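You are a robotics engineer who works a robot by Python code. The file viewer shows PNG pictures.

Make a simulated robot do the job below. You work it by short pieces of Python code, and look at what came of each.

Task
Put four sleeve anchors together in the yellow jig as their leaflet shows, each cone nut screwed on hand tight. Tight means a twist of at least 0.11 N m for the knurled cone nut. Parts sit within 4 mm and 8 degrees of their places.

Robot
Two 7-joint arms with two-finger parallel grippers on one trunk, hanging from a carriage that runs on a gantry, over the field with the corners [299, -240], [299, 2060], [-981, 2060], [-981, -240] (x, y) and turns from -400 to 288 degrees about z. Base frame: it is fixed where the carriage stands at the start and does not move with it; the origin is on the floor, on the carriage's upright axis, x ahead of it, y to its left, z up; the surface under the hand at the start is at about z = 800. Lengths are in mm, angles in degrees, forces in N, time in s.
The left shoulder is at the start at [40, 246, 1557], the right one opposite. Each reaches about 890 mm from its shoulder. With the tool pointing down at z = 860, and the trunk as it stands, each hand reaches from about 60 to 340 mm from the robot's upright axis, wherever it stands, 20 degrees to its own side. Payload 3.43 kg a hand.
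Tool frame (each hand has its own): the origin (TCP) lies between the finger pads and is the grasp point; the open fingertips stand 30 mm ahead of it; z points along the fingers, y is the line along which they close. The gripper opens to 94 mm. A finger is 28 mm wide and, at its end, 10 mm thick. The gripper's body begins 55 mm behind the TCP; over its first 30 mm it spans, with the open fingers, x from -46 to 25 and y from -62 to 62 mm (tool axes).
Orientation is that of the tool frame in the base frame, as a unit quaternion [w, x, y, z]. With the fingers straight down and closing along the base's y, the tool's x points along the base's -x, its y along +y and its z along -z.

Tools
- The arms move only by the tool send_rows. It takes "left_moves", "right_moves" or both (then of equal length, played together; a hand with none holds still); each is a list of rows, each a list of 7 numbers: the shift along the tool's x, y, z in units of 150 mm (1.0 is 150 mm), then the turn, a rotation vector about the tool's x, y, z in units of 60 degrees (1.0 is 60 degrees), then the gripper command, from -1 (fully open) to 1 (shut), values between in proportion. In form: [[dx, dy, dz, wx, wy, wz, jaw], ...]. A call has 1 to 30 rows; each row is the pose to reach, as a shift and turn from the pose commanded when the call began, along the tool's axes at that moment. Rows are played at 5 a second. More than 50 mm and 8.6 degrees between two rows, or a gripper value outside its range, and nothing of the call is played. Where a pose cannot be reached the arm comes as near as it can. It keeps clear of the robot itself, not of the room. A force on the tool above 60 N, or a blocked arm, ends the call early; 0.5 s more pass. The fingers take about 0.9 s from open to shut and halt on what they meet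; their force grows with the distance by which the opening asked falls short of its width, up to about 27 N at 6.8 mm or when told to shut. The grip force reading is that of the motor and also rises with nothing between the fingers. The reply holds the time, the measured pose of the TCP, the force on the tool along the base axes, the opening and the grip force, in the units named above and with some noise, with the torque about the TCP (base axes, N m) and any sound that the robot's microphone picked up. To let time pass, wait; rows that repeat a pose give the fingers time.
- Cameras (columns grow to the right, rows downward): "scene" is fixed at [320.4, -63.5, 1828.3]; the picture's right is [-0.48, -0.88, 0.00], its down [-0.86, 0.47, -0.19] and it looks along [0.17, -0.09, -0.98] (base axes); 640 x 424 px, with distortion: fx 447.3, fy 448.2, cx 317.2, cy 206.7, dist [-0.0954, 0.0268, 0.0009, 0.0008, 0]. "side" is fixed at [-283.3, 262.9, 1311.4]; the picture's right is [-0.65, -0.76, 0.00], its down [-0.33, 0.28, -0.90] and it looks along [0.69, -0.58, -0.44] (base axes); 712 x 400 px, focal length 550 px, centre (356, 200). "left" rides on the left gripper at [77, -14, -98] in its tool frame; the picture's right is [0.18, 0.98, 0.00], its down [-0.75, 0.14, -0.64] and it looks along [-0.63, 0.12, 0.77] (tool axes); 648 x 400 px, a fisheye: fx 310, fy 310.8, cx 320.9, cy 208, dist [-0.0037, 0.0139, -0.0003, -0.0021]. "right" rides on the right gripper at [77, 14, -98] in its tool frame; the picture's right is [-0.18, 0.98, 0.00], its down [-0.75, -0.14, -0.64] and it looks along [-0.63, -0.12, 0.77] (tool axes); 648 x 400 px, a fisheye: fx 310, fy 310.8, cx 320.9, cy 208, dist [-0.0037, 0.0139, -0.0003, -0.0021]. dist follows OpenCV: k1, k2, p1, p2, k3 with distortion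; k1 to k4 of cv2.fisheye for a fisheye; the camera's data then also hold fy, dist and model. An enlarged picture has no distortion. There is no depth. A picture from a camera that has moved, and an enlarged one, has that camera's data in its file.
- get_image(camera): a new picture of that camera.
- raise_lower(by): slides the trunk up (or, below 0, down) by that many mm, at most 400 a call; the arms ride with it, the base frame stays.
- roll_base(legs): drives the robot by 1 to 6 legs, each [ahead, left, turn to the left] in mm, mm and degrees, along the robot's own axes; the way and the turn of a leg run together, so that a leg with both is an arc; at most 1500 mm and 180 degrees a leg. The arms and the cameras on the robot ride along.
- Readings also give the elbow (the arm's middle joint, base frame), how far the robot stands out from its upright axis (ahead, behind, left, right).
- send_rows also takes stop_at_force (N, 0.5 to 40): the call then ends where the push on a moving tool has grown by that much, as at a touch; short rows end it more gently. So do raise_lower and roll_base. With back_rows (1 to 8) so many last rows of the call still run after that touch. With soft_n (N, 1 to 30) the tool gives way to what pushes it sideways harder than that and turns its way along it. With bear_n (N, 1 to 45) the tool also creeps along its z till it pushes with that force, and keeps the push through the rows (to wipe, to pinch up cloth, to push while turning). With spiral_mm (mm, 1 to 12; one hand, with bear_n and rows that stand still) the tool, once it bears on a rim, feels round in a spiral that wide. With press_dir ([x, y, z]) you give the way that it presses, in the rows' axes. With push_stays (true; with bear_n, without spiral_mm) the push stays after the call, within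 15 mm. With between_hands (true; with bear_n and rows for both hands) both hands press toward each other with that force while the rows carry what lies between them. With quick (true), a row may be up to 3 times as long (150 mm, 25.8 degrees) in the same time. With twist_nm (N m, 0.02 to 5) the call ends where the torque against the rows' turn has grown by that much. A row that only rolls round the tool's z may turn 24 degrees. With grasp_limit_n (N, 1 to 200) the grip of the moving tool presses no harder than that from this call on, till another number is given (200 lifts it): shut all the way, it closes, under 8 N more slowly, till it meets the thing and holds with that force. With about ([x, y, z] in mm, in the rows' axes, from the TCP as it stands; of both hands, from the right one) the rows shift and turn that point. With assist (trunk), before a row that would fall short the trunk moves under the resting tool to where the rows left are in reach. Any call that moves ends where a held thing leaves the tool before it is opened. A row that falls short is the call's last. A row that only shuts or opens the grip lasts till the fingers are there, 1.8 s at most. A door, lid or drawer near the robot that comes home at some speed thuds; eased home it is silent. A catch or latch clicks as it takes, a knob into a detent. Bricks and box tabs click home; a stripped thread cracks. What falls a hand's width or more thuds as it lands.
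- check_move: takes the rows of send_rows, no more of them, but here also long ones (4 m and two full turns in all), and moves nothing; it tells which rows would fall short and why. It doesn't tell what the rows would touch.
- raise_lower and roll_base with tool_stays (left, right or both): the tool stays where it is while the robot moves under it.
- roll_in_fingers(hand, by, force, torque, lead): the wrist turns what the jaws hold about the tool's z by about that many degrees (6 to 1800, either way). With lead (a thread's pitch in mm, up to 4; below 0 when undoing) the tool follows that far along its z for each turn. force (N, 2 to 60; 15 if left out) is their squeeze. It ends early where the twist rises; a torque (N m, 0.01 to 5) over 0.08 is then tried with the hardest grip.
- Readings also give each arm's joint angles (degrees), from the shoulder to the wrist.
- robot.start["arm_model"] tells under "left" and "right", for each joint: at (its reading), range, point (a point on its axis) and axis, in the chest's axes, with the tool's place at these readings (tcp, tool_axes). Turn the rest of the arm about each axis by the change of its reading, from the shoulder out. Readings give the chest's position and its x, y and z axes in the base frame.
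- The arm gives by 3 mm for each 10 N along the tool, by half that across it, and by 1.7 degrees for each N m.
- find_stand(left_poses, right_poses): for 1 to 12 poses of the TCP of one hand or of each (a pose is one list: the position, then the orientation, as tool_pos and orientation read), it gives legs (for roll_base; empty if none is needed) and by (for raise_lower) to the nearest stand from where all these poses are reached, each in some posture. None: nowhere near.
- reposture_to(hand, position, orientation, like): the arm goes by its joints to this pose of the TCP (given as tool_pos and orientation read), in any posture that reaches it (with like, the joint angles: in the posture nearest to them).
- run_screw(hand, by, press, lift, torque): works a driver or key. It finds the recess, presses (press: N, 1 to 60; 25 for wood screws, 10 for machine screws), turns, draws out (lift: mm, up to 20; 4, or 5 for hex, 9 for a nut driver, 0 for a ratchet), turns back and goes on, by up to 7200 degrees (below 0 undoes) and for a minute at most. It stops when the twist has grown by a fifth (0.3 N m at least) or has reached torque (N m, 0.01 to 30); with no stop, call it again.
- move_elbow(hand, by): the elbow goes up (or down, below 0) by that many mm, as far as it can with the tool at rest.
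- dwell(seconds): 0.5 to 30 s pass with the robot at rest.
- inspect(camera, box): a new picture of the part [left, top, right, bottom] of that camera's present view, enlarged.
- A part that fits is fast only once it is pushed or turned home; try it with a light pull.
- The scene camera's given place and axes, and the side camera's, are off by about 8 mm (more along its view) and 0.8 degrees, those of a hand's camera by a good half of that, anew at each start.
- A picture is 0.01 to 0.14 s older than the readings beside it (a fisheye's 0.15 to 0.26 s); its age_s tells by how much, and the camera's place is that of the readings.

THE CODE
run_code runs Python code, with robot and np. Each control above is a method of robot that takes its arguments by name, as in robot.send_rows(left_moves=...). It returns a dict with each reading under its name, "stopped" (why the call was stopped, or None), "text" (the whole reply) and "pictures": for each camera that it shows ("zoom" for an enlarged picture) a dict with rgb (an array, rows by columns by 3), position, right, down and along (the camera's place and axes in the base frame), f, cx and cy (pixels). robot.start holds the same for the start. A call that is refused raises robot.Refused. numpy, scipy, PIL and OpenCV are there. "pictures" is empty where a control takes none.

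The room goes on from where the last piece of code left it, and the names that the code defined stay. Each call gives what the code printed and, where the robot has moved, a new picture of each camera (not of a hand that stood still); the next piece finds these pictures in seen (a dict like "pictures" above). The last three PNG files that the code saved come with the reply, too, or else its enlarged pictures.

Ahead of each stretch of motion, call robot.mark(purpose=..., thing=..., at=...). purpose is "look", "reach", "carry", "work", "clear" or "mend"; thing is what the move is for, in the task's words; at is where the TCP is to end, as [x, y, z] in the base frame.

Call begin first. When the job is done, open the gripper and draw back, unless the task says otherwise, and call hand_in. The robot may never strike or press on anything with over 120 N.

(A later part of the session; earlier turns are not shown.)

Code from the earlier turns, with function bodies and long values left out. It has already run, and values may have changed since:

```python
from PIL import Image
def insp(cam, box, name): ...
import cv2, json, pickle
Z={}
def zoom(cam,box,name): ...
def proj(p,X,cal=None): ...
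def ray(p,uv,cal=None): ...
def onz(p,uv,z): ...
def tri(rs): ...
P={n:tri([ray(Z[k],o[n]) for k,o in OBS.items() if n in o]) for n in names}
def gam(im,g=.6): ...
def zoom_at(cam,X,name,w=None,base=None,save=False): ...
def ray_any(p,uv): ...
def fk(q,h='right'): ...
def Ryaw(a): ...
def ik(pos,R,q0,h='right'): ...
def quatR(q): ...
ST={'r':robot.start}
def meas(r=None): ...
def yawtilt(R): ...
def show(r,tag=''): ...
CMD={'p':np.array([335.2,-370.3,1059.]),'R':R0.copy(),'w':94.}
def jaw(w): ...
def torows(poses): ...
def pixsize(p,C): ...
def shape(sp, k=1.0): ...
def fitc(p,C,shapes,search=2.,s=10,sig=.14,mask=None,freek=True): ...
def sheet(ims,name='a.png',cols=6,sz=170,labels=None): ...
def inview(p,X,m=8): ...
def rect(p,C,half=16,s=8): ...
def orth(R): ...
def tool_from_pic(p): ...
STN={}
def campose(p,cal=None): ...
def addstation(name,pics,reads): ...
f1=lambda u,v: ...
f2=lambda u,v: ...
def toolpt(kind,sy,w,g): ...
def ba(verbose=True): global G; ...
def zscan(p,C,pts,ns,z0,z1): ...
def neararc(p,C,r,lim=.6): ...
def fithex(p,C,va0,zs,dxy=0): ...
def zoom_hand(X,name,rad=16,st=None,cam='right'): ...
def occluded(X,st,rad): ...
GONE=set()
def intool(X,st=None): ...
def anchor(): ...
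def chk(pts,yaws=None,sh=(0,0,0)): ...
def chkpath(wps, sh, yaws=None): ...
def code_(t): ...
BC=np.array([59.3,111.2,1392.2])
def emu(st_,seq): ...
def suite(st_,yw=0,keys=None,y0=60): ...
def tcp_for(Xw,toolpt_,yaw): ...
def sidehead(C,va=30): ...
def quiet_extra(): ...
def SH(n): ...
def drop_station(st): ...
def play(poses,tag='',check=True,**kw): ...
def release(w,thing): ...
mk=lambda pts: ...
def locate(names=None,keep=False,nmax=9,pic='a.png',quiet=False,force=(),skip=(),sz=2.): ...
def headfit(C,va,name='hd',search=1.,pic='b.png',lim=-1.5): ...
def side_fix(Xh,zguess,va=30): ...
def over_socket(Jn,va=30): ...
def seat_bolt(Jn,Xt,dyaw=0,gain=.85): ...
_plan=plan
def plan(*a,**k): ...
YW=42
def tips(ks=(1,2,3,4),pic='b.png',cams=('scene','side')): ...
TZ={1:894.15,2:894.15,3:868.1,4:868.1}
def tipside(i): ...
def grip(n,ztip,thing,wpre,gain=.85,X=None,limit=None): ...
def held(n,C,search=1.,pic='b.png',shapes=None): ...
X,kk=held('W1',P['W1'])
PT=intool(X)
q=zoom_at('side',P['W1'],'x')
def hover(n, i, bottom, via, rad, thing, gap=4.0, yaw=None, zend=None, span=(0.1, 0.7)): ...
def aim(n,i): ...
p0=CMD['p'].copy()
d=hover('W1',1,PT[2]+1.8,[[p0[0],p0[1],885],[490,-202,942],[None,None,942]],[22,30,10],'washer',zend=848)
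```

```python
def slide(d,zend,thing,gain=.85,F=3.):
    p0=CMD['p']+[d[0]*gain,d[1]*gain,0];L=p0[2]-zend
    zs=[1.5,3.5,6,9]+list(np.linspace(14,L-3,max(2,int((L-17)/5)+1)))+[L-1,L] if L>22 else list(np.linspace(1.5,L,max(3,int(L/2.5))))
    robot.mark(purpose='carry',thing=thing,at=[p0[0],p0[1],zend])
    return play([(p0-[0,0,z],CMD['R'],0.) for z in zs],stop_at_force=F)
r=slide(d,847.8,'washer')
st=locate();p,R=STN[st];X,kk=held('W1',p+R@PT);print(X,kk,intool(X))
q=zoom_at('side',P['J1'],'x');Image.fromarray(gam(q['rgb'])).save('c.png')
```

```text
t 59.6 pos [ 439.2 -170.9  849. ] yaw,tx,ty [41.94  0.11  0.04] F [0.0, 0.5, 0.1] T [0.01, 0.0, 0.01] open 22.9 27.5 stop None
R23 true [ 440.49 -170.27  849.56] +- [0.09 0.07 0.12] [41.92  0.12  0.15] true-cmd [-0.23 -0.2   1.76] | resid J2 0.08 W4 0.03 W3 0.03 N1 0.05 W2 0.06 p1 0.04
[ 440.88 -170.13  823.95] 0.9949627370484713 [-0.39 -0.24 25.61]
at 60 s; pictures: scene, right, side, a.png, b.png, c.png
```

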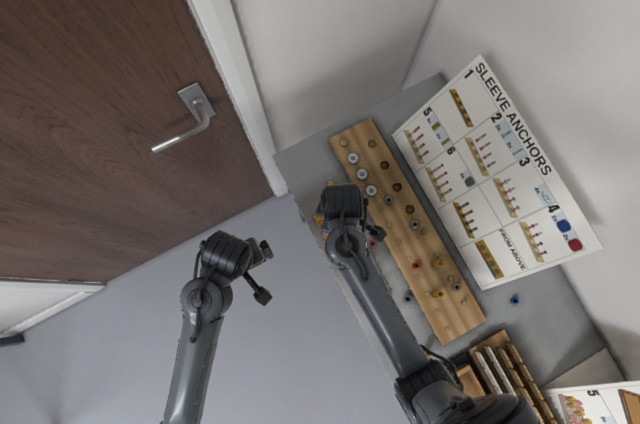

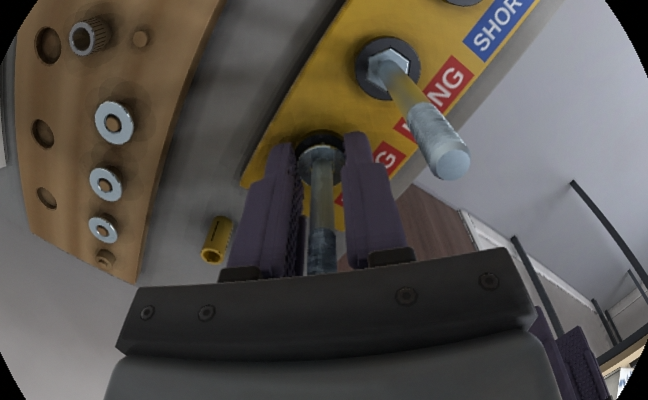

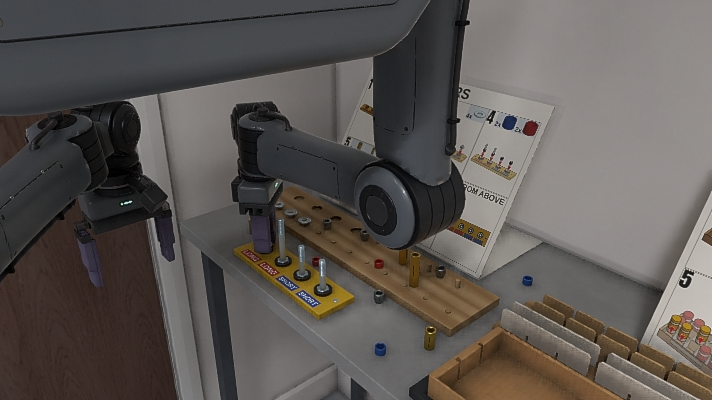

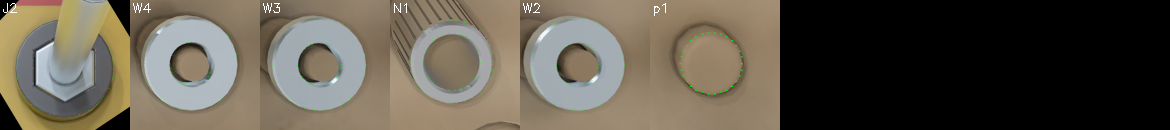

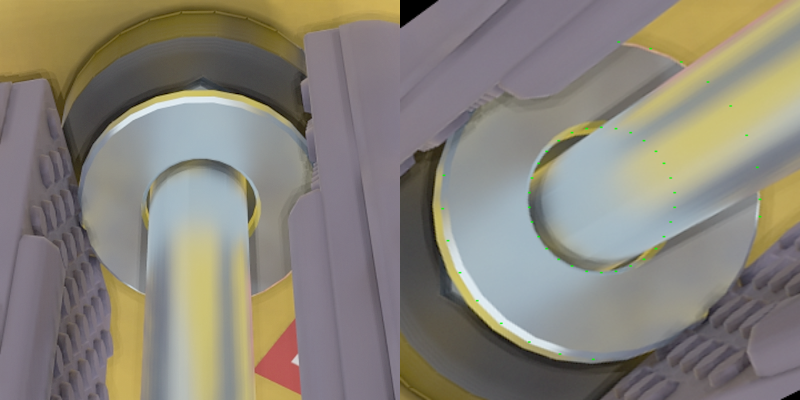

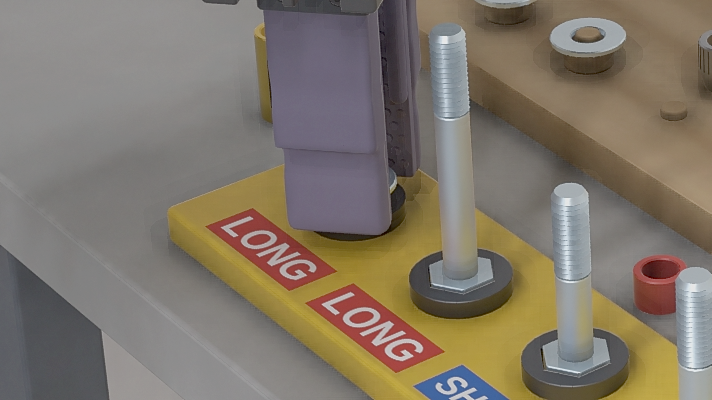

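```python
def refind(n,cams=('scene','side'),search=3.,verbose=True):
    out=[]
    for cam in cams:
        q=zoom_at(cam,P[n],'rf');X,kk,vis=fitc(q,P[n],SH(n),search=search,freek=False);out.append((X,vis))
    if verbose: print('refind',n,[np.round(X[:2]-P[n][:2],2) for X,_ in out])
    return out
def reach(n,via,rad,w,thing,zhover,zgrip,yaw=None,span=(.2,.8)):
    B=P[n];yaw=YW if yaw is None else yaw;p0=CMD['p']
    robot.mark(purpose='reach',thing=thing,at=[B[0],B[1],zgrip])
    wps=[[p0[0],p0[1],via[0]]]+[[B[0] if a[0] is None else a[0],B[1] if a[1] is None else a[1],a[2]] for a in via[1:]]
    r=play(plan(wps+[[B[0],B[1],zhover]],yaw=yaw,w=w,rad=rad,span=span,wspan=(.2,.8)))
    st=locate(skip=[n]);q=zoom_hand(B,st+'part',SH(n)[0]+12,st)
    X,kk,vis=fitc(q,B,SH(n),search=3.,freek=True)
    Image.fromarray(np.hstack([gam(cv2.resize(q['rgb'],(400,400))),cv2.resize(vis,(400,400))])).save('b.png')
    print(n,'seen',X,'k %.3f'%kk,'vs map',X[:2]-B[:2],'in tool',intool(X))
    return X,kk
release(34,'washer')
CMD['p']=CMD['p']+[-.2,-.2,.7]
X,kk=reach('W2',[940,[490,-215,935],[None,None,880]],[12,30,18],34,'washer',857,849)
q=zoom_at('side',P['J1']+[0,0,20],'x');Image.fromarray(gam(q['rgb'])).save('c.png')
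```

```text
t 60.4 pos [ 439.2 -170.8  849. ] yaw,tx,ty [41.94  0.11  0.04] F [-0.1, -0.2, 0.1] T [0.01, -0.01, -0.02] open 33.8 0.1 stop None
 t 63.7 pos [ 558.9 -274.3  857.4] yaw,tx,ty [41.94  0.11  0.04] F [-0.3, -0.5, -0.1] T [0.02, -0.01, 0.02] open 33.8 0.1 stop None
R24 true [ 558.3  -274.82  856.48] +- [0.09 0.13 0.2 ] [41.94  0.08  0.07] true-cmd [ 0.39 -0.06 -0.52] | resid W3 0.07 SS1 0.07 J1 0.18 K1 0.26
W2 seen [ 557.91 -274.74  822.94] k 0.992 vs map [-0.    0.02] in tool [ 0.24  0.26 33.54]
at 64 s; pictures: scene, right, side, a.png, b.png, c.png
```

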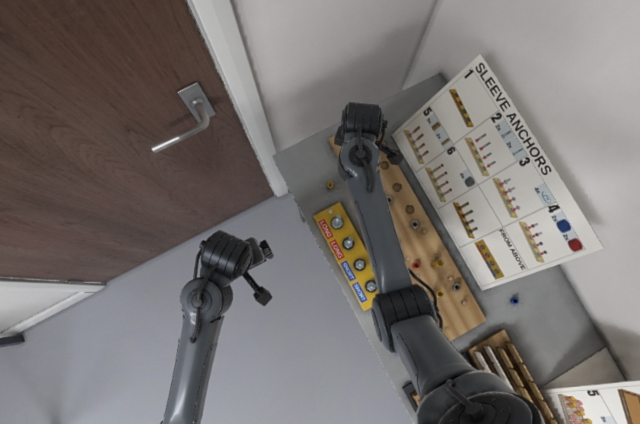

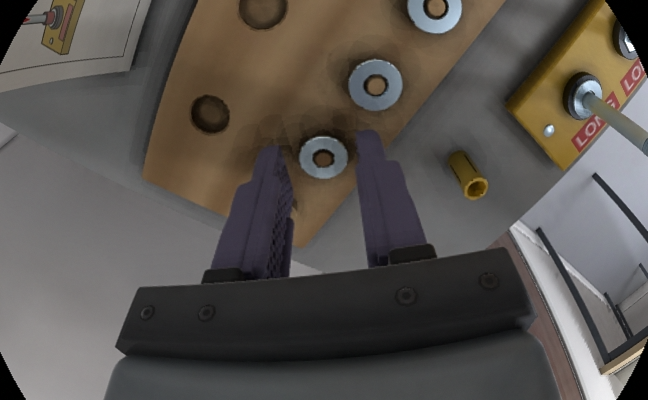

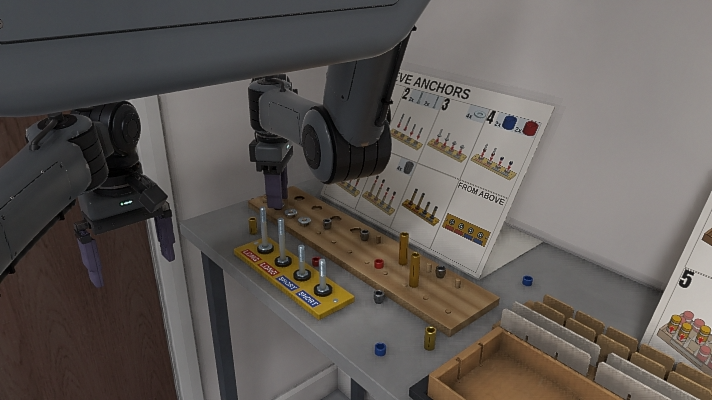

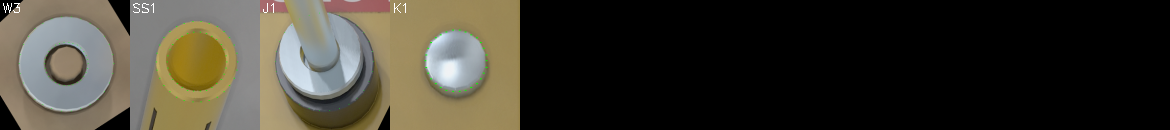

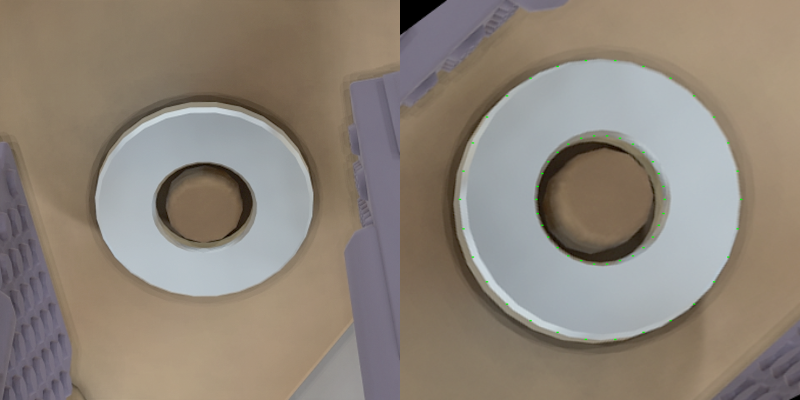

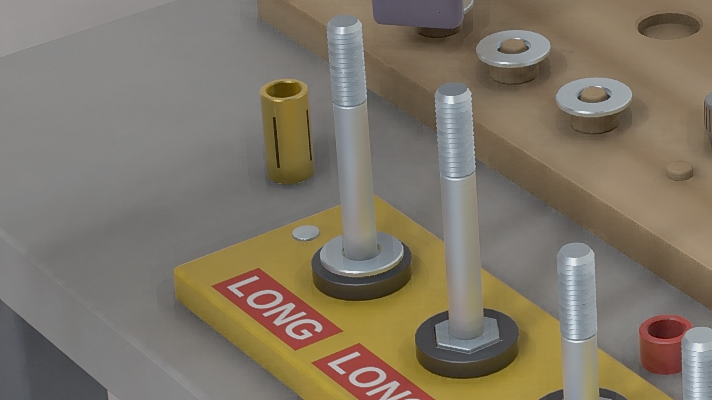

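```python
def plan(*a,**k):
    k.setdefault('tail',(4,2,.8,.2,.03));ws=k.get('wspan',(0,1));k['wspan']=(ws[0],ws[0]+1e-6) if ws[0]>0 else (1e-6,2e-6)
    return _plan(*a,**k)
def take(n,X,ztip,thing,wpre,wrange):
    global PT
    r=grip(n,ztip,thing,wpre,X=X)
    st=locate(sz=.8,pic=None);Xh,kk=held(n,X,pic='b0.png');PT=intool(Xh);print('held',Xh,kk,PT)
    assert wrange[0]<r['right_opening']<wrange[1] and np.abs(PT[:2]).max()<1.3
    anchor();return CMD['p'].copy()
p0=take('W2',X,819.2,'washer',29,(21.5,24.5))
print('tip check',tipside(2)-P['T2'])
d=hover('W2',2,PT[2]+1.8,[[p0[0],p0[1],885],[430,-222,942],[None,None,942]],[22,30,10],'washer',zend=848)
```

```text
t 65.2 pos [ 557.7 -272.   849.6] yaw,tx,ty [41.94  0.11  0.04] F [0.3, -0.2, -0.2] T [0.02, -0.02, -0.02] open 22.9 27.2 stop None
R25 true [ 557.64 -273.98  848.98] +- [0.09 0.13 0.19] [41.92  0.07  0.09] true-cmd [ 0.06  0.72 -0.73] | resid W3 0.09 SS1 0.08 J1 0.17 K1 0.29
held [ 557.65 -274.29  822.94] 0.9921625373983445 [ 0.19 -0.29 26.05]
tip check [ 0.01 -0.01 -0.02]
 t 68.5 pos [ 386.1 -170.   926.5] yaw,tx,ty [41.94  0.11  0.04] F [-0.2, -0.2, -0.6] T [0.01, -0.02, 0.01] open 22.9 26.6 stop None
R26 true [ 387.   -170.72  926.18] +- [0.1  0.1  0.14] [41.88  0.14  0.13] true-cmd [-0.01 -0.76  0.17] | resid J2 0.04 J3 0.06 R1 0.03 N1 0.05 W4 0.03 SS1 0.02 W3 0.05 p2 0.05 p1 0.06
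held top [ 386.95 -170.91  900.13] k 0.988 in tool [ 0.15 -0.19 26.05] was [ 0.19 -0.29 26.05] to tip [ 0.11  0.6  -5.97]
at 69 s; pictures: scene, right, side, a.png, b.png, c.png
```

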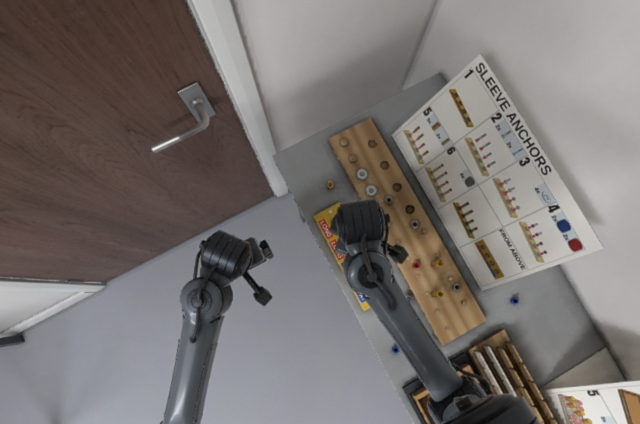

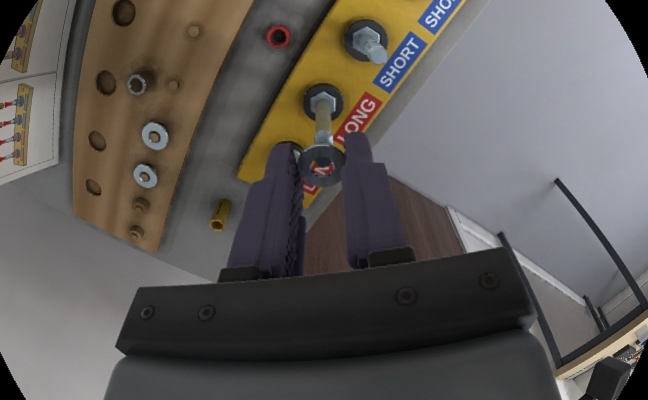

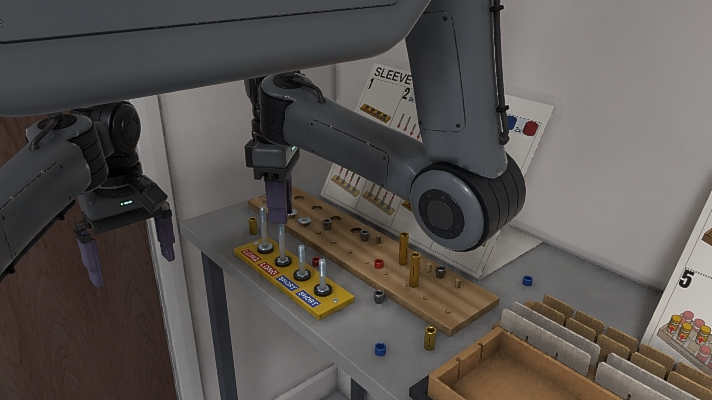

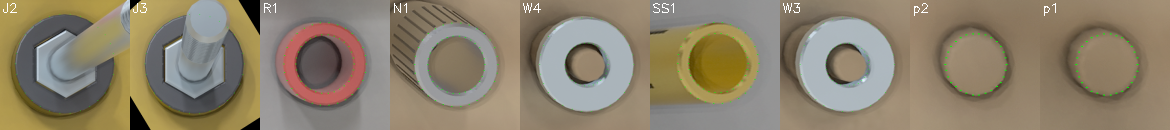

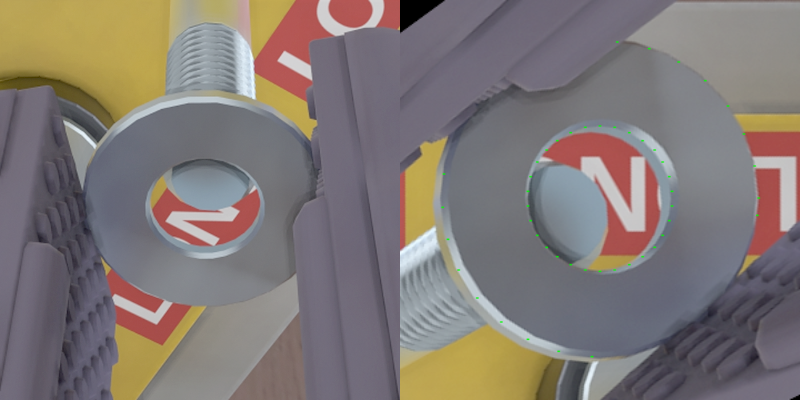

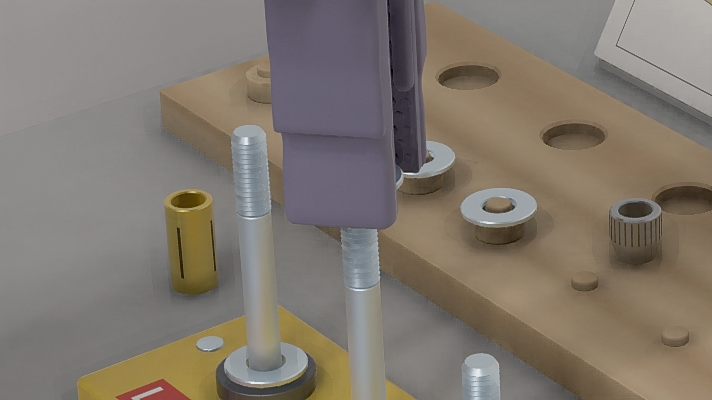

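```python
def down(n,d,zend,thing,wopen,F=3.):
    r=slide(d,zend,thing,F=F)
    z=meas()[0][2]
    assert z<zend+2.5,'stopped high'
    release(wopen,thing)
down('W2',d,847.8,'washer',34)
X,kk=reach('W3',[940,[440,-232,932],[None,None,880]],[12,30,18],34,'washer',857,849)
q=zoom_at('side',P['J2']+[0,0,20],'x');Image.fromarray(gam(q['rgb'])).save('c.png')
```

```text
t 72.7 pos [ 387.5 -170.9  847.8] yaw,tx,ty [41.94  0.11  0.04] F [-0.6, 0.0, 0.1] T [0.03, 0.02, -0.05] open 22.9 27.1 stop None
 t 73.7 pos [ 387.4 -170.9  847.8] yaw,tx,ty [41.94  0.11  0.04] F [0.4, 0.1, -0.6] T [0.02, -0.03, 0.01] open 33.9 0.1 stop None
 t 77.2 pos [ 513.7 -276.1  858.1] yaw,tx,ty [41.94  0.11  0.04] F [-0.1, 0.0, 0.0] T [0.03, -0.03, 0.03] open 33.9 0.1 stop None
R27 true [ 514.53 -275.64  857.02] +- [0.09 0.13 0.21] [41.89  0.13  0.1 ] true-cmd [ 0.59 -0.83  0.02] | resid W4 0.06 J1 0.01 p1 0.16 J2 0.18 K1 0.11
W3 seen [ 513.93 -274.76  822.94] k 0.992 vs map [0.   0.06] in tool [-0.14  0.96 34.09]
at 77 s; pictures: scene, right, side, a.png, b.png, c.png
```

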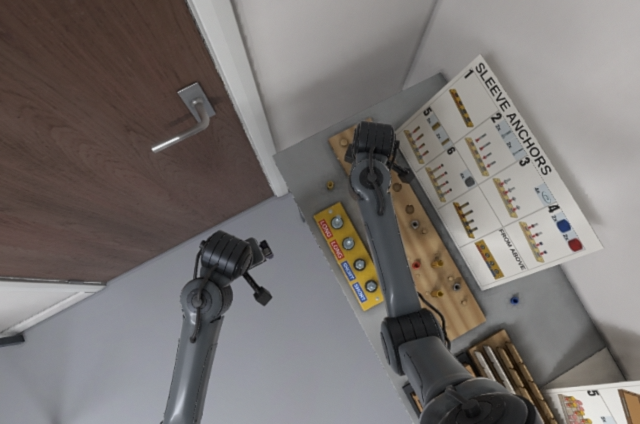

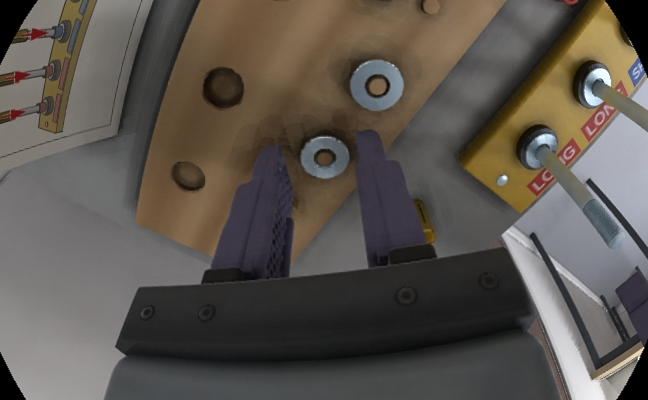

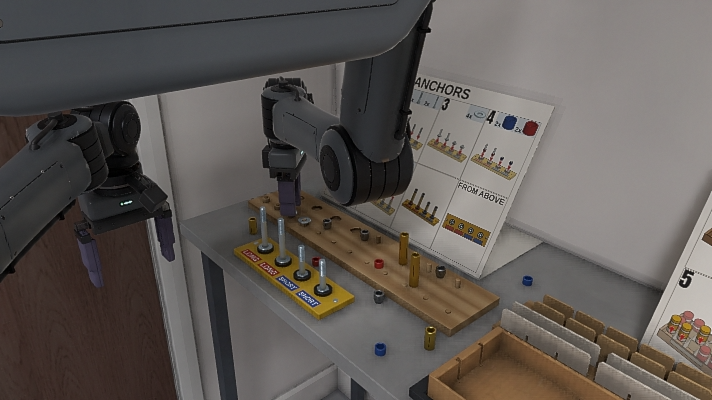

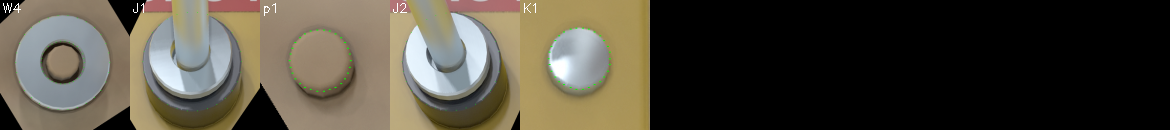

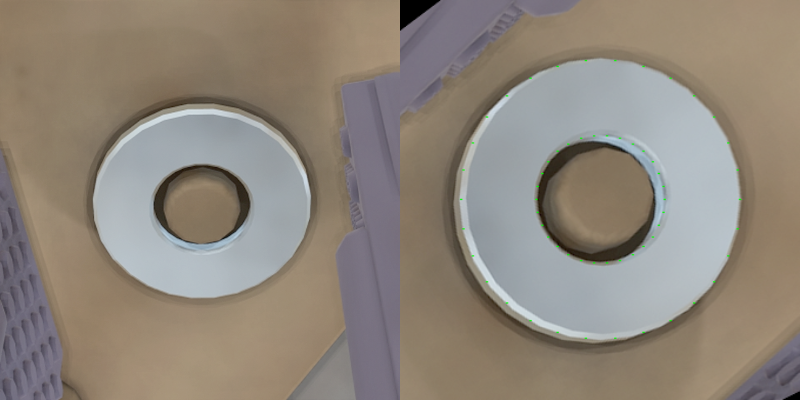

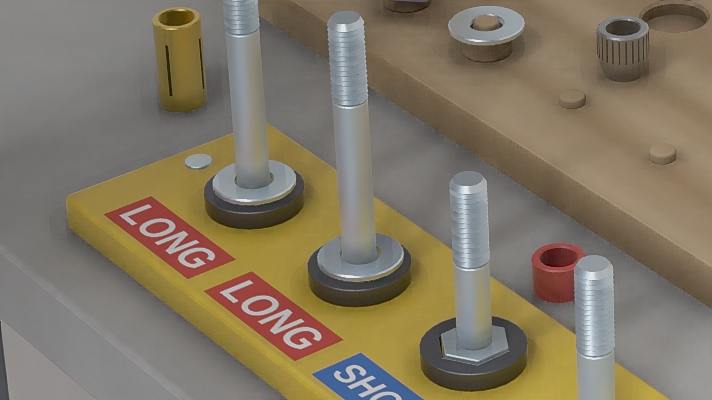

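```python
p0=take('W3',X,819.2,'washer',29,(21.5,24.5))
print('tip check',tipside(3)-P['T3'])
d=hover('W3',3,PT[2]+1.8,[[p0[0],p0[1],882],[350,-236,915],[None,None,915]],[22,35,10],'washer',zend=848)
```

```text
t 78.9 pos [ 513.3 -274.4  849.1] yaw,tx,ty [41.94  0.21  0.08] F [-1.2, -0.1, -1.0] T [-0.01, 0.01, -0.01] open 23.1 27.3 stop None
R28 true [ 513.46 -274.65  848.95] +- [0.08 0.12 0.18] [41.9   0.12  0.09] true-cmd [ 0.03 -0.59 -0.22] | resid W4 0.05 J1 0.02 p1 0.13 J2 0.09 K1 0.15
held [ 514.01 -274.38  822.94] 0.9901056225479443 [-0.58 -0.23 26.02]
tip check [ 0.01 -0.06 -0.02]
 t 82.2 pos [ 332.3 -171.1  901.8] yaw,tx,ty [41.94 -0.    0.  ] F [-0.7, 0.2, -0.1] T [0.0, -0.06, 0.01] open 23.1 27.8 stop None
R29 true [ 333.16 -171.05  900.45] +- [0.09 0.1  0.14] [41.92  0.06  0.05] true-cmd [ 0.6  -0.2   0.52] | resid J3 0.03 J4 0.07 R1 0.09 N2 0.00 N1 0.09 W4 0.01 K2 0.15 p3 0.02 p2 0.07
held top [ 333.72 -170.79  874.44] k 0.989 in tool [-0.6  -0.22 26.02] was [-0.58 -0.23 26.02] to tip [-0.58  0.15 -6.32]
at 82 s; pictures: scene, right, side, a.png, b.png, c.png
```

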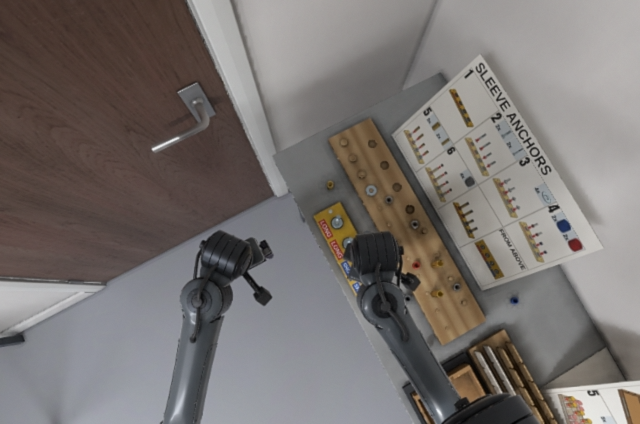

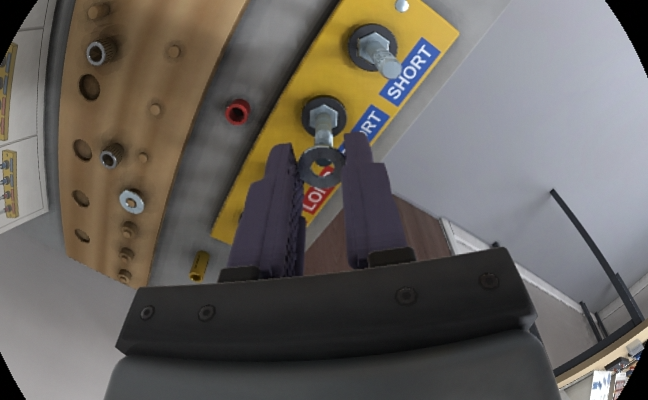

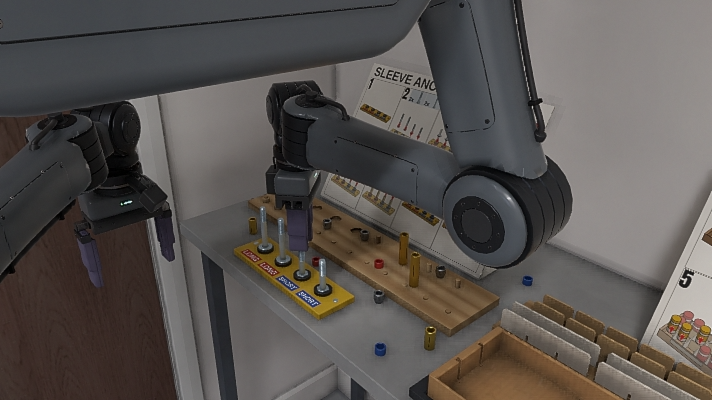

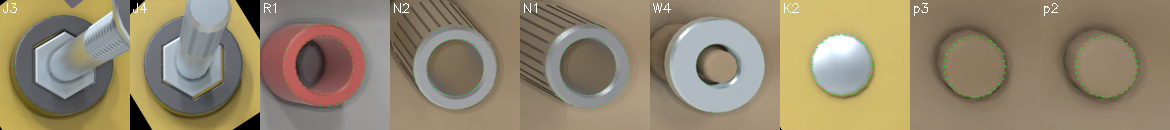

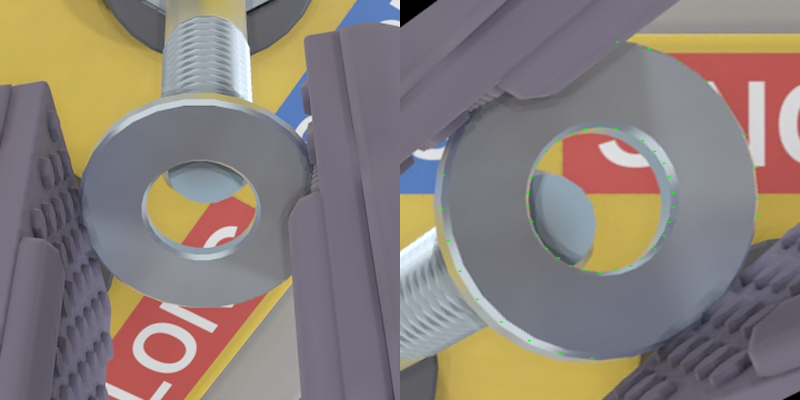

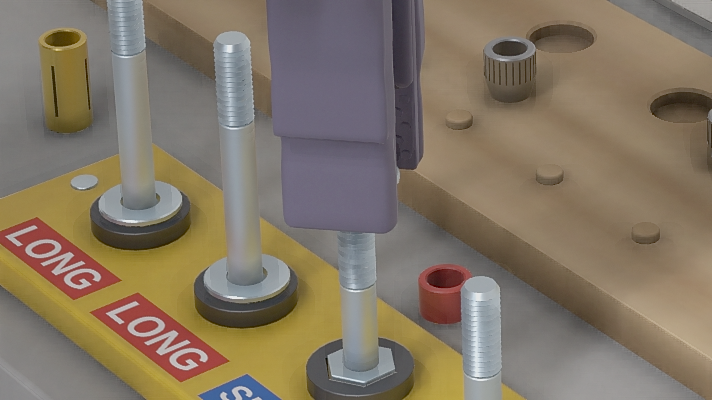

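```python
down('W3',d,847.8,'washer',34)
X,kk=reach('W4',[913,[352,-240,912],[None,None,880]],[10,35,18],34,'washer',857,849)
q=zoom_at('side',P['J3']+[0,0,20],'x');Image.fromarray(gam(q['rgb'])).save('c.png')
```

```text
t 85.2 pos [ 331.5 -171.   849.3] yaw,tx,ty [41.94 -0.    0.  ] F [-0.7, -0.4, -0.2] T [0.03, 0.0, 0.0] open 23.1 27.1 stop None
 t 86.0 pos [ 331.6 -171.   849.4] yaw,tx,ty [41.94 -0.    0.  ] F [0.3, -0.2, -1.1] T [0.01, -0.01, 0.0] open 34.1 0.1 stop None
 t 89.3 pos [ 469.7 -275.2  857.7] yaw,tx,ty [41.94 -0.    0.  ] F [0.1, -0.8, 0.5] T [-0.01, -0.03, 0.01] open 34.1 0.0 stop None
R30 true [ 470.21 -274.77  857.55] +- [0.07 0.1  0.16] [41.91  0.    0.04] true-cmd [0.25 0.11 0.55] | resid N1 0.04 p1 0.07 J1 0.10 R1 0.12 J2 0.10 p2 0.04 K1 0.06
W4 seen [ 469.99 -274.93  822.94] k 0.995 vs map [ 0.04 -0.05] in tool [ 0.25  0.01 34.61]
at 89 s; pictures: scene, right, side, a.png, b.png, c.png
```

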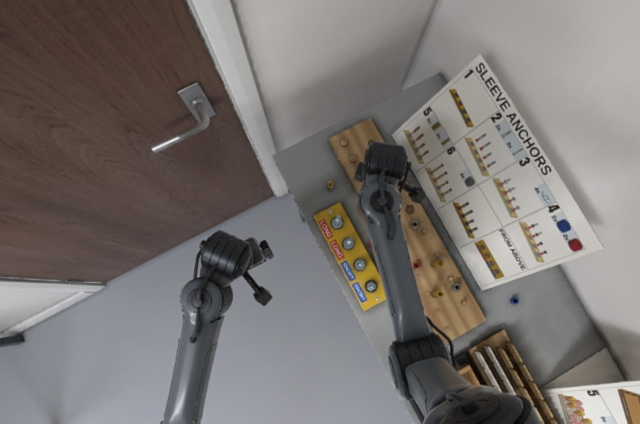

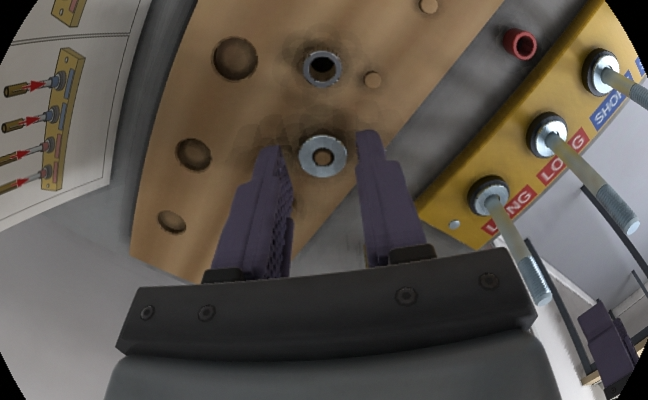

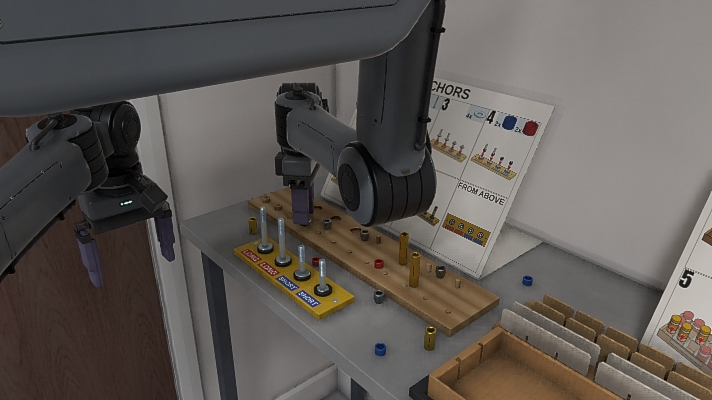

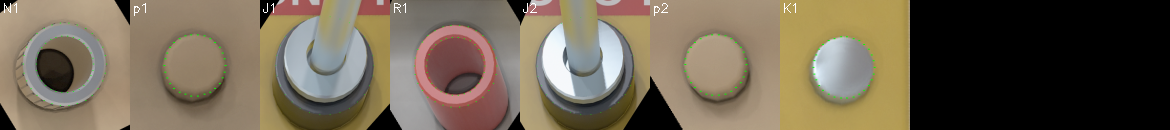

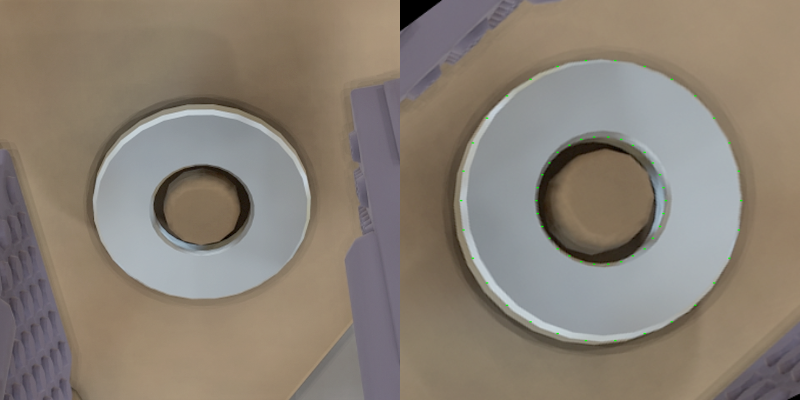

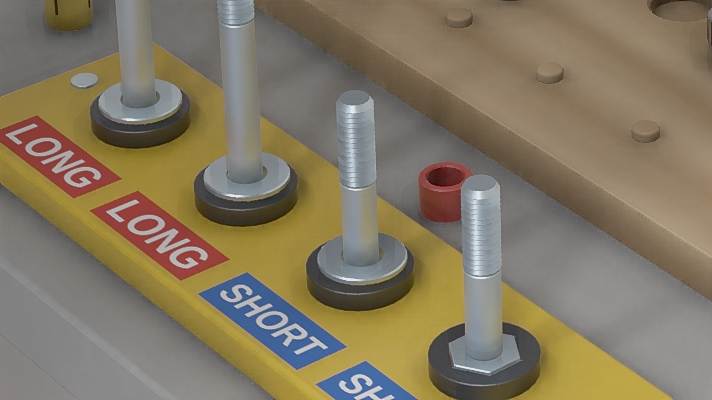

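```python
tips((4,),pic='t.png')
p0=take('W4',X,819.2,'washer',29,(21.5,24.5))
d=hover('W4',4,PT[2]+1.8,[[p0[0],p0[1],884],[320,-222,915],[None,None,915]],[22,35,10],'washer',zend=848)
```

```text
T4 [ 278.92 -170.03  868.15] gap 0.03 from socket [-0.33  0.25]
 t 90.9 pos [ 469.7 -274.9  847.5] yaw,tx,ty [41.94 -0.    0.  ] F [-0.3, 0.4, -0.4] T [0.01, -0.02, 0.04] open 23.0 26.9 stop None
R31 true [ 469.85 -275.02  849.06] +- [0.07 0.09 0.15] [41.88  0.02  0.04] true-cmd [0.07 0.   0.41] | resid N1 0.03 p1 0.05 J1 0.13 R1 0.15 J2 0.08 p2 0.04 K1 0.08
held [ 470.2  -275.    822.94] 0.9930336752692601 [-0.28 -0.24 26.12]
 t 94.2 pos [ 278.4 -170.3  900.6] yaw,tx,ty [41.94 -0.    0.  ] F [-0.7, -0.7, 0.0] T [0.02, -0.04, 0.0] open 23.0 26.6 stop None
R32 true [ 279.06 -170.93  900.38] +- [0.1  0.1  0.16] [41.9   0.13  0.1 ] true-cmd [ 0.51 -0.89  0.3 ] | resid J4 0.01 R1 0.12 R2 0.04 K2 0.12 N2 0.01 N1 0.12 p4 0.11 p3 0.07 p2 0.07
held top [ 279.38 -170.82  874.26] k 0.991 in tool [-0.3  -0.2  26.12] was [-0.28 -0.24 26.12] to tip [-0.46  0.78 -6.1 ]
at 94 s; pictures: scene, right, side, a.png, b.png, c.png
```

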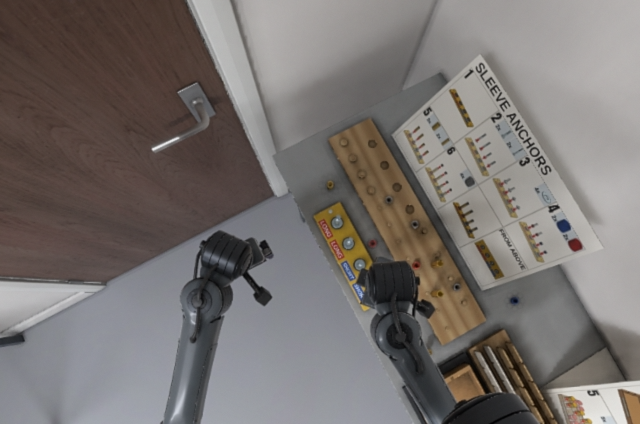

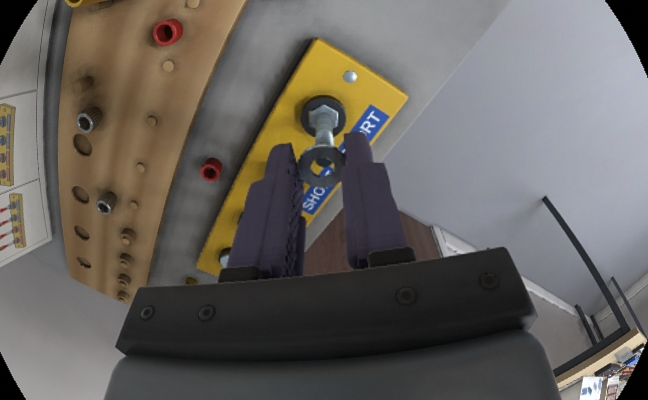

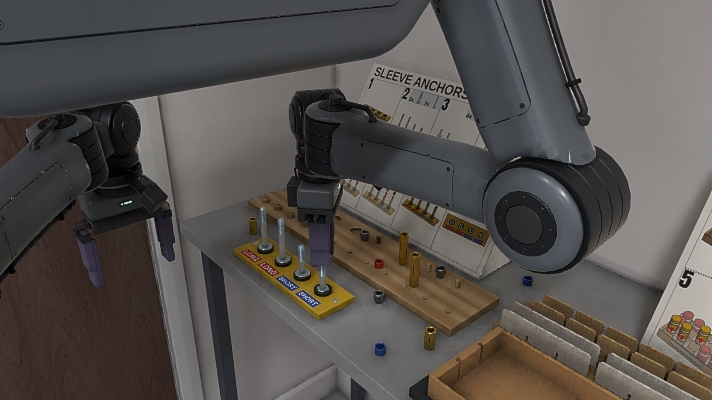

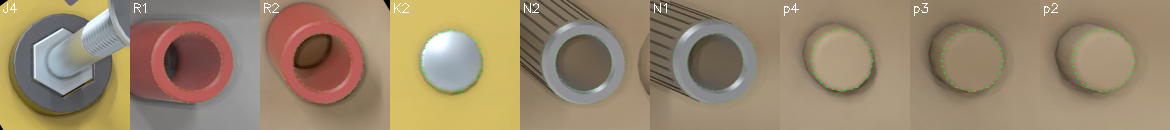

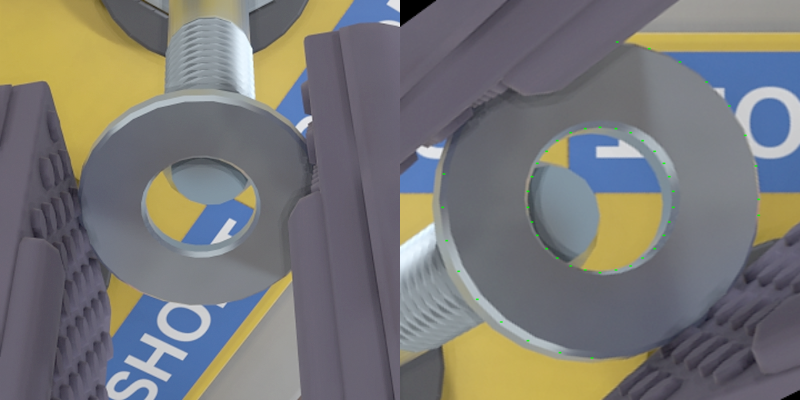

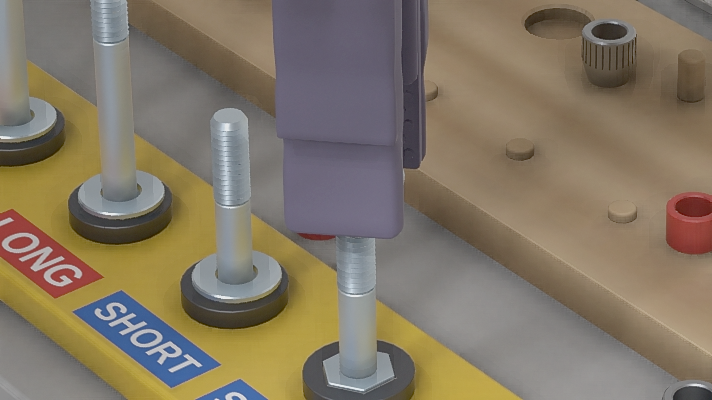

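```python
down('W4',d,847.8,'washer',34)
st=locate(sz=.8,pic=None);p_,R_=STN[st]
q=zoom_at('side',p_+[0,0,45],'x',w=230);im=gam(q['rgb']).copy()
for z in(-55,-85):
    c_=[proj(q,p_+R_@np.array([x,y,z])) for x,y in[(25,62),(25,-62),(-46,-62),(-46,62)]]
    cv2.polylines(im,[np.array(c_).astype(np.int32)],True,(0,255,0),1)
Image.fromarray(cv2.resize(im[:,200:520],None,fx=2.5,fy=2.5)).save('c.png')
k='s2';print('jig corner',onz(Z[k],(181,103),811.7),onz(Z['s3'],(179,159),811.7),onz(Z['s3'],(77,215),811.7),'board',onz(Z['s3'],(386,352),813.7),onz(Z['s1'],(215,193),813.7),onz(Z['s1'],(418,91),813.7),onz(Z['s3'],(556,260),813.7))
```

```text
t 97.2 pos [ 278.3 -168.7  848.5] yaw,tx,ty [41.94 -0.    0.  ] F [0.0, -0.6, -0.1] T [-0.01, -0.01, 0.0] open 23.0 27.0 stop None
 t 98.0 pos [ 278.4 -168.7  848.5] yaw,tx,ty [41.94 -0.    0.  ] F [-0.7, -0.1, 0.3] T [-0.01, -0.01, -0.02] open 33.6 0.0 stop None
R33 true [ 278.65 -169.4   848.01] +- [0.1  0.09 0.18] [41.9   0.15  0.1 ] true-cmd [ 0.48 -0.02  0.21] | resid J4 0.03 K2 0.12 R1 0.14 R2 0.06 N2 0.08 p4 0.06 N1 0.03 p3 0.08 p2 0.11
jig corner [ 480.94 -199.09  811.7 ] [ 239.72 -198.54  811.7 ] [ 239.41 -131.17  811.7 ] board [  92.64 -249.11  813.7 ] [ 628.63 -248.31  813.7 ] [ 628.59 -361.83  813.7 ] [  91.15 -360.54  813.7 ]
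at 98 s; pictures: scene, right, side, c.png
```

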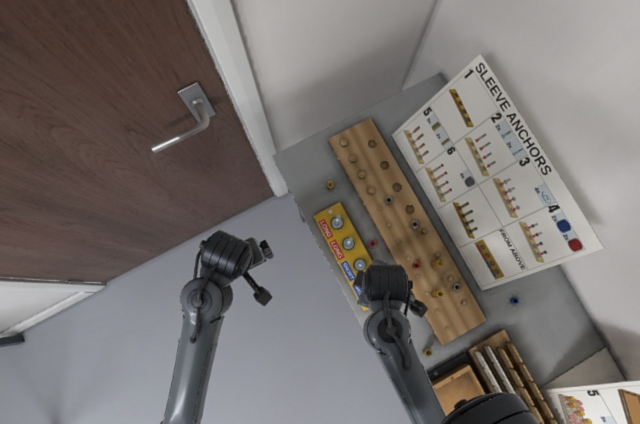

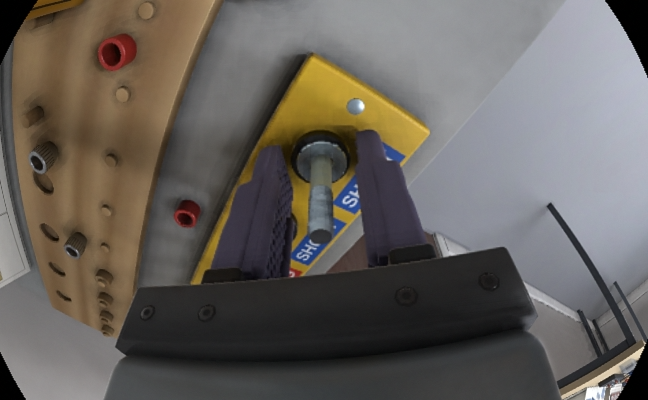

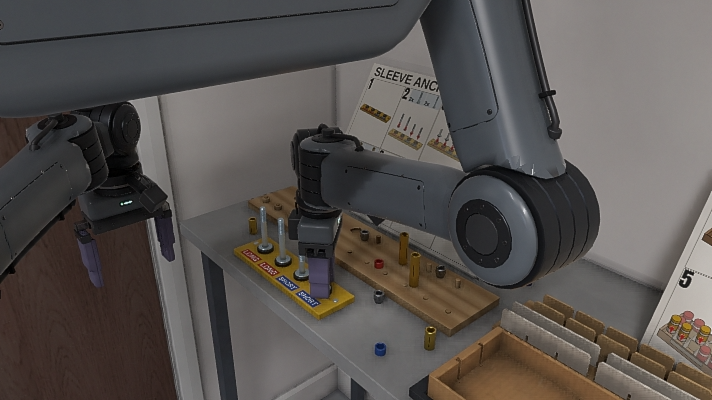

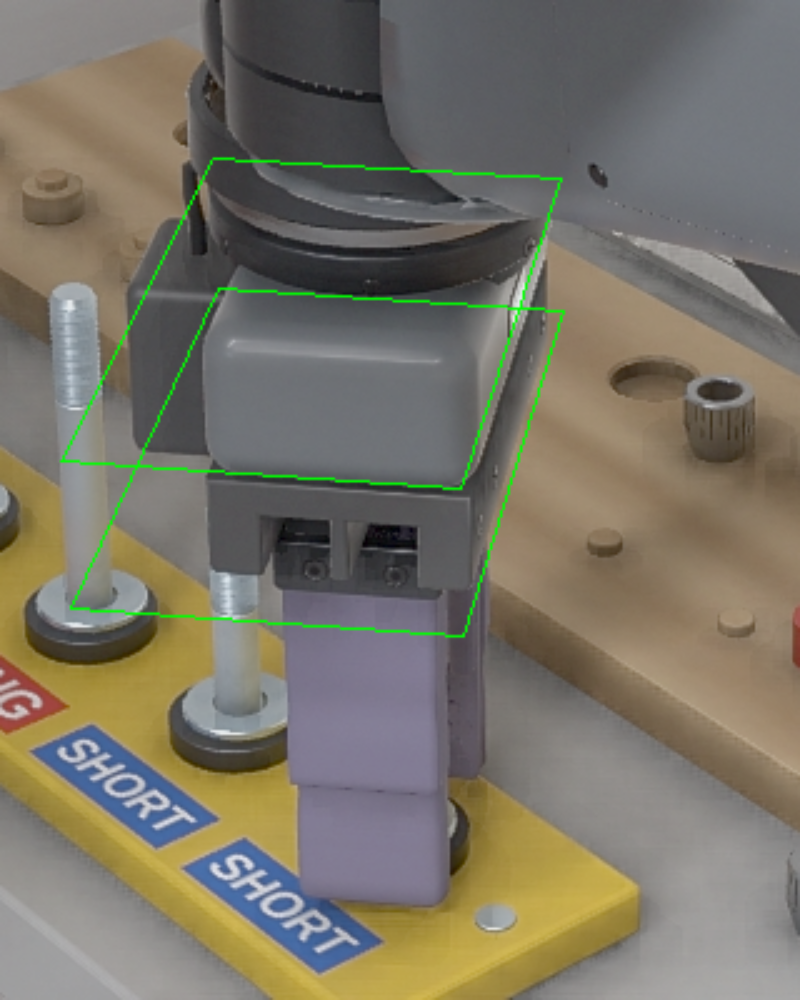

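```python
def emu2(st_,seq,pre=True):
    bx,by,h,dz=st_;ps=[(CMD['p']+[0,0,40],CMD['R'],9.)]
    for x,y,z,yw in seq: ps.append((np.array([x,y,z])-[bx,by,1557+dz]+BC,Ryaw(yw),9.))
    t=robot.check_move(right_moves=torows(ps))['text']
    return 'ok' if 'short' not in t else t[28:].split(';')[0]
print(emu2((59.3,111.2,0,-164.8),[(279,-170,912,50),(362,-221,905,97),(362,-221,833,97),(362,-221,940,97),(387,-170,940,90),(387,-170,853,90),(387,-170,940,80),(272,-281,900,50),(272,-281,847,50),(272,-281,900,50),(441,-170,942,50),(441,-170,853,50),(441,-170,942,50)]))
S={'B1':[(441,-170,940,45),(131,-152,900,45),(131,-152,833,45),(131,-152,900,45),(279,-170,912,45),(279,-170,853,45)],
'B2':[(279,-170,912,45),(110,-330,920,0),(95,-444,900,0),(95,-444,833,0),(95,-444,900,0),(333,-170,912,45),(333,-170,853,45)],
'SS2':[(333,-170,912,45),(96,-210,900,45),(96,-210,842,45),(96,-210,900,45),(279,-170,920,45)],
'SS1':[(279,-170,920,45),(526,-197,900,45),(526,-197,842,45),(333,-170,920,45)],
'SL':[(333,-170,920,45),(198,-286,920,45),(198,-286,860,45),(387,-170,950,45),(387,-170,875,45),(254,-319,920,45),(254,-319,860,45),(441,-170,950,45),(441,-170,875,45)]}
for st_ in [(-100,111,0,-165),(-100,60,0,-165),(-100,60,0,-185),(-120,60,0,-185),(-120,111,0,-185),(-140,111,0,-165)]:
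    print(st_,{k:emu2(st_,v) for k,v in S.items()})
```

```text
ok
(-100, 111, 0, -165) {'B1': 'ok', 'B2': 'ok', 'SS2': " row 4 (row 4: the arm would meet the robot's body", 'SS1': 'ok', 'SL': 'ok'}
(-100, 60, 0, -165) {'B1': 'ok', 'B2': 'ok', 'SS2': 'ok', 'SS1': 'ok', 'SL': 'ok'}
(-100, 60, 0, -185) {'B1': 'ok', 'B2': 'ok', 'SS2': 'ok', 'SS1': 'ok', 'SL': 'ok'}
(-120, 60, 0, -185) {'B1': 'ok', 'B2': 'ok', 'SS2': 'ok', 'SS1': 'ok', 'SL': 'ok'}
(-120, 111, 0, -185) {'B1': 'ok', 'B2': 'ok', 'SS2': 'ok', 'SS1': 'ok', 'SL': 'ok'}
(-140, 111, 0, -165) {'B1': 'ok', 'B2': 'ok', 'SS2': 'ok', 'SS1': ' row 4 (row 4: the arm is stretched', 'SL': 'ok'}
at 98 s; pictures: scene, side
```

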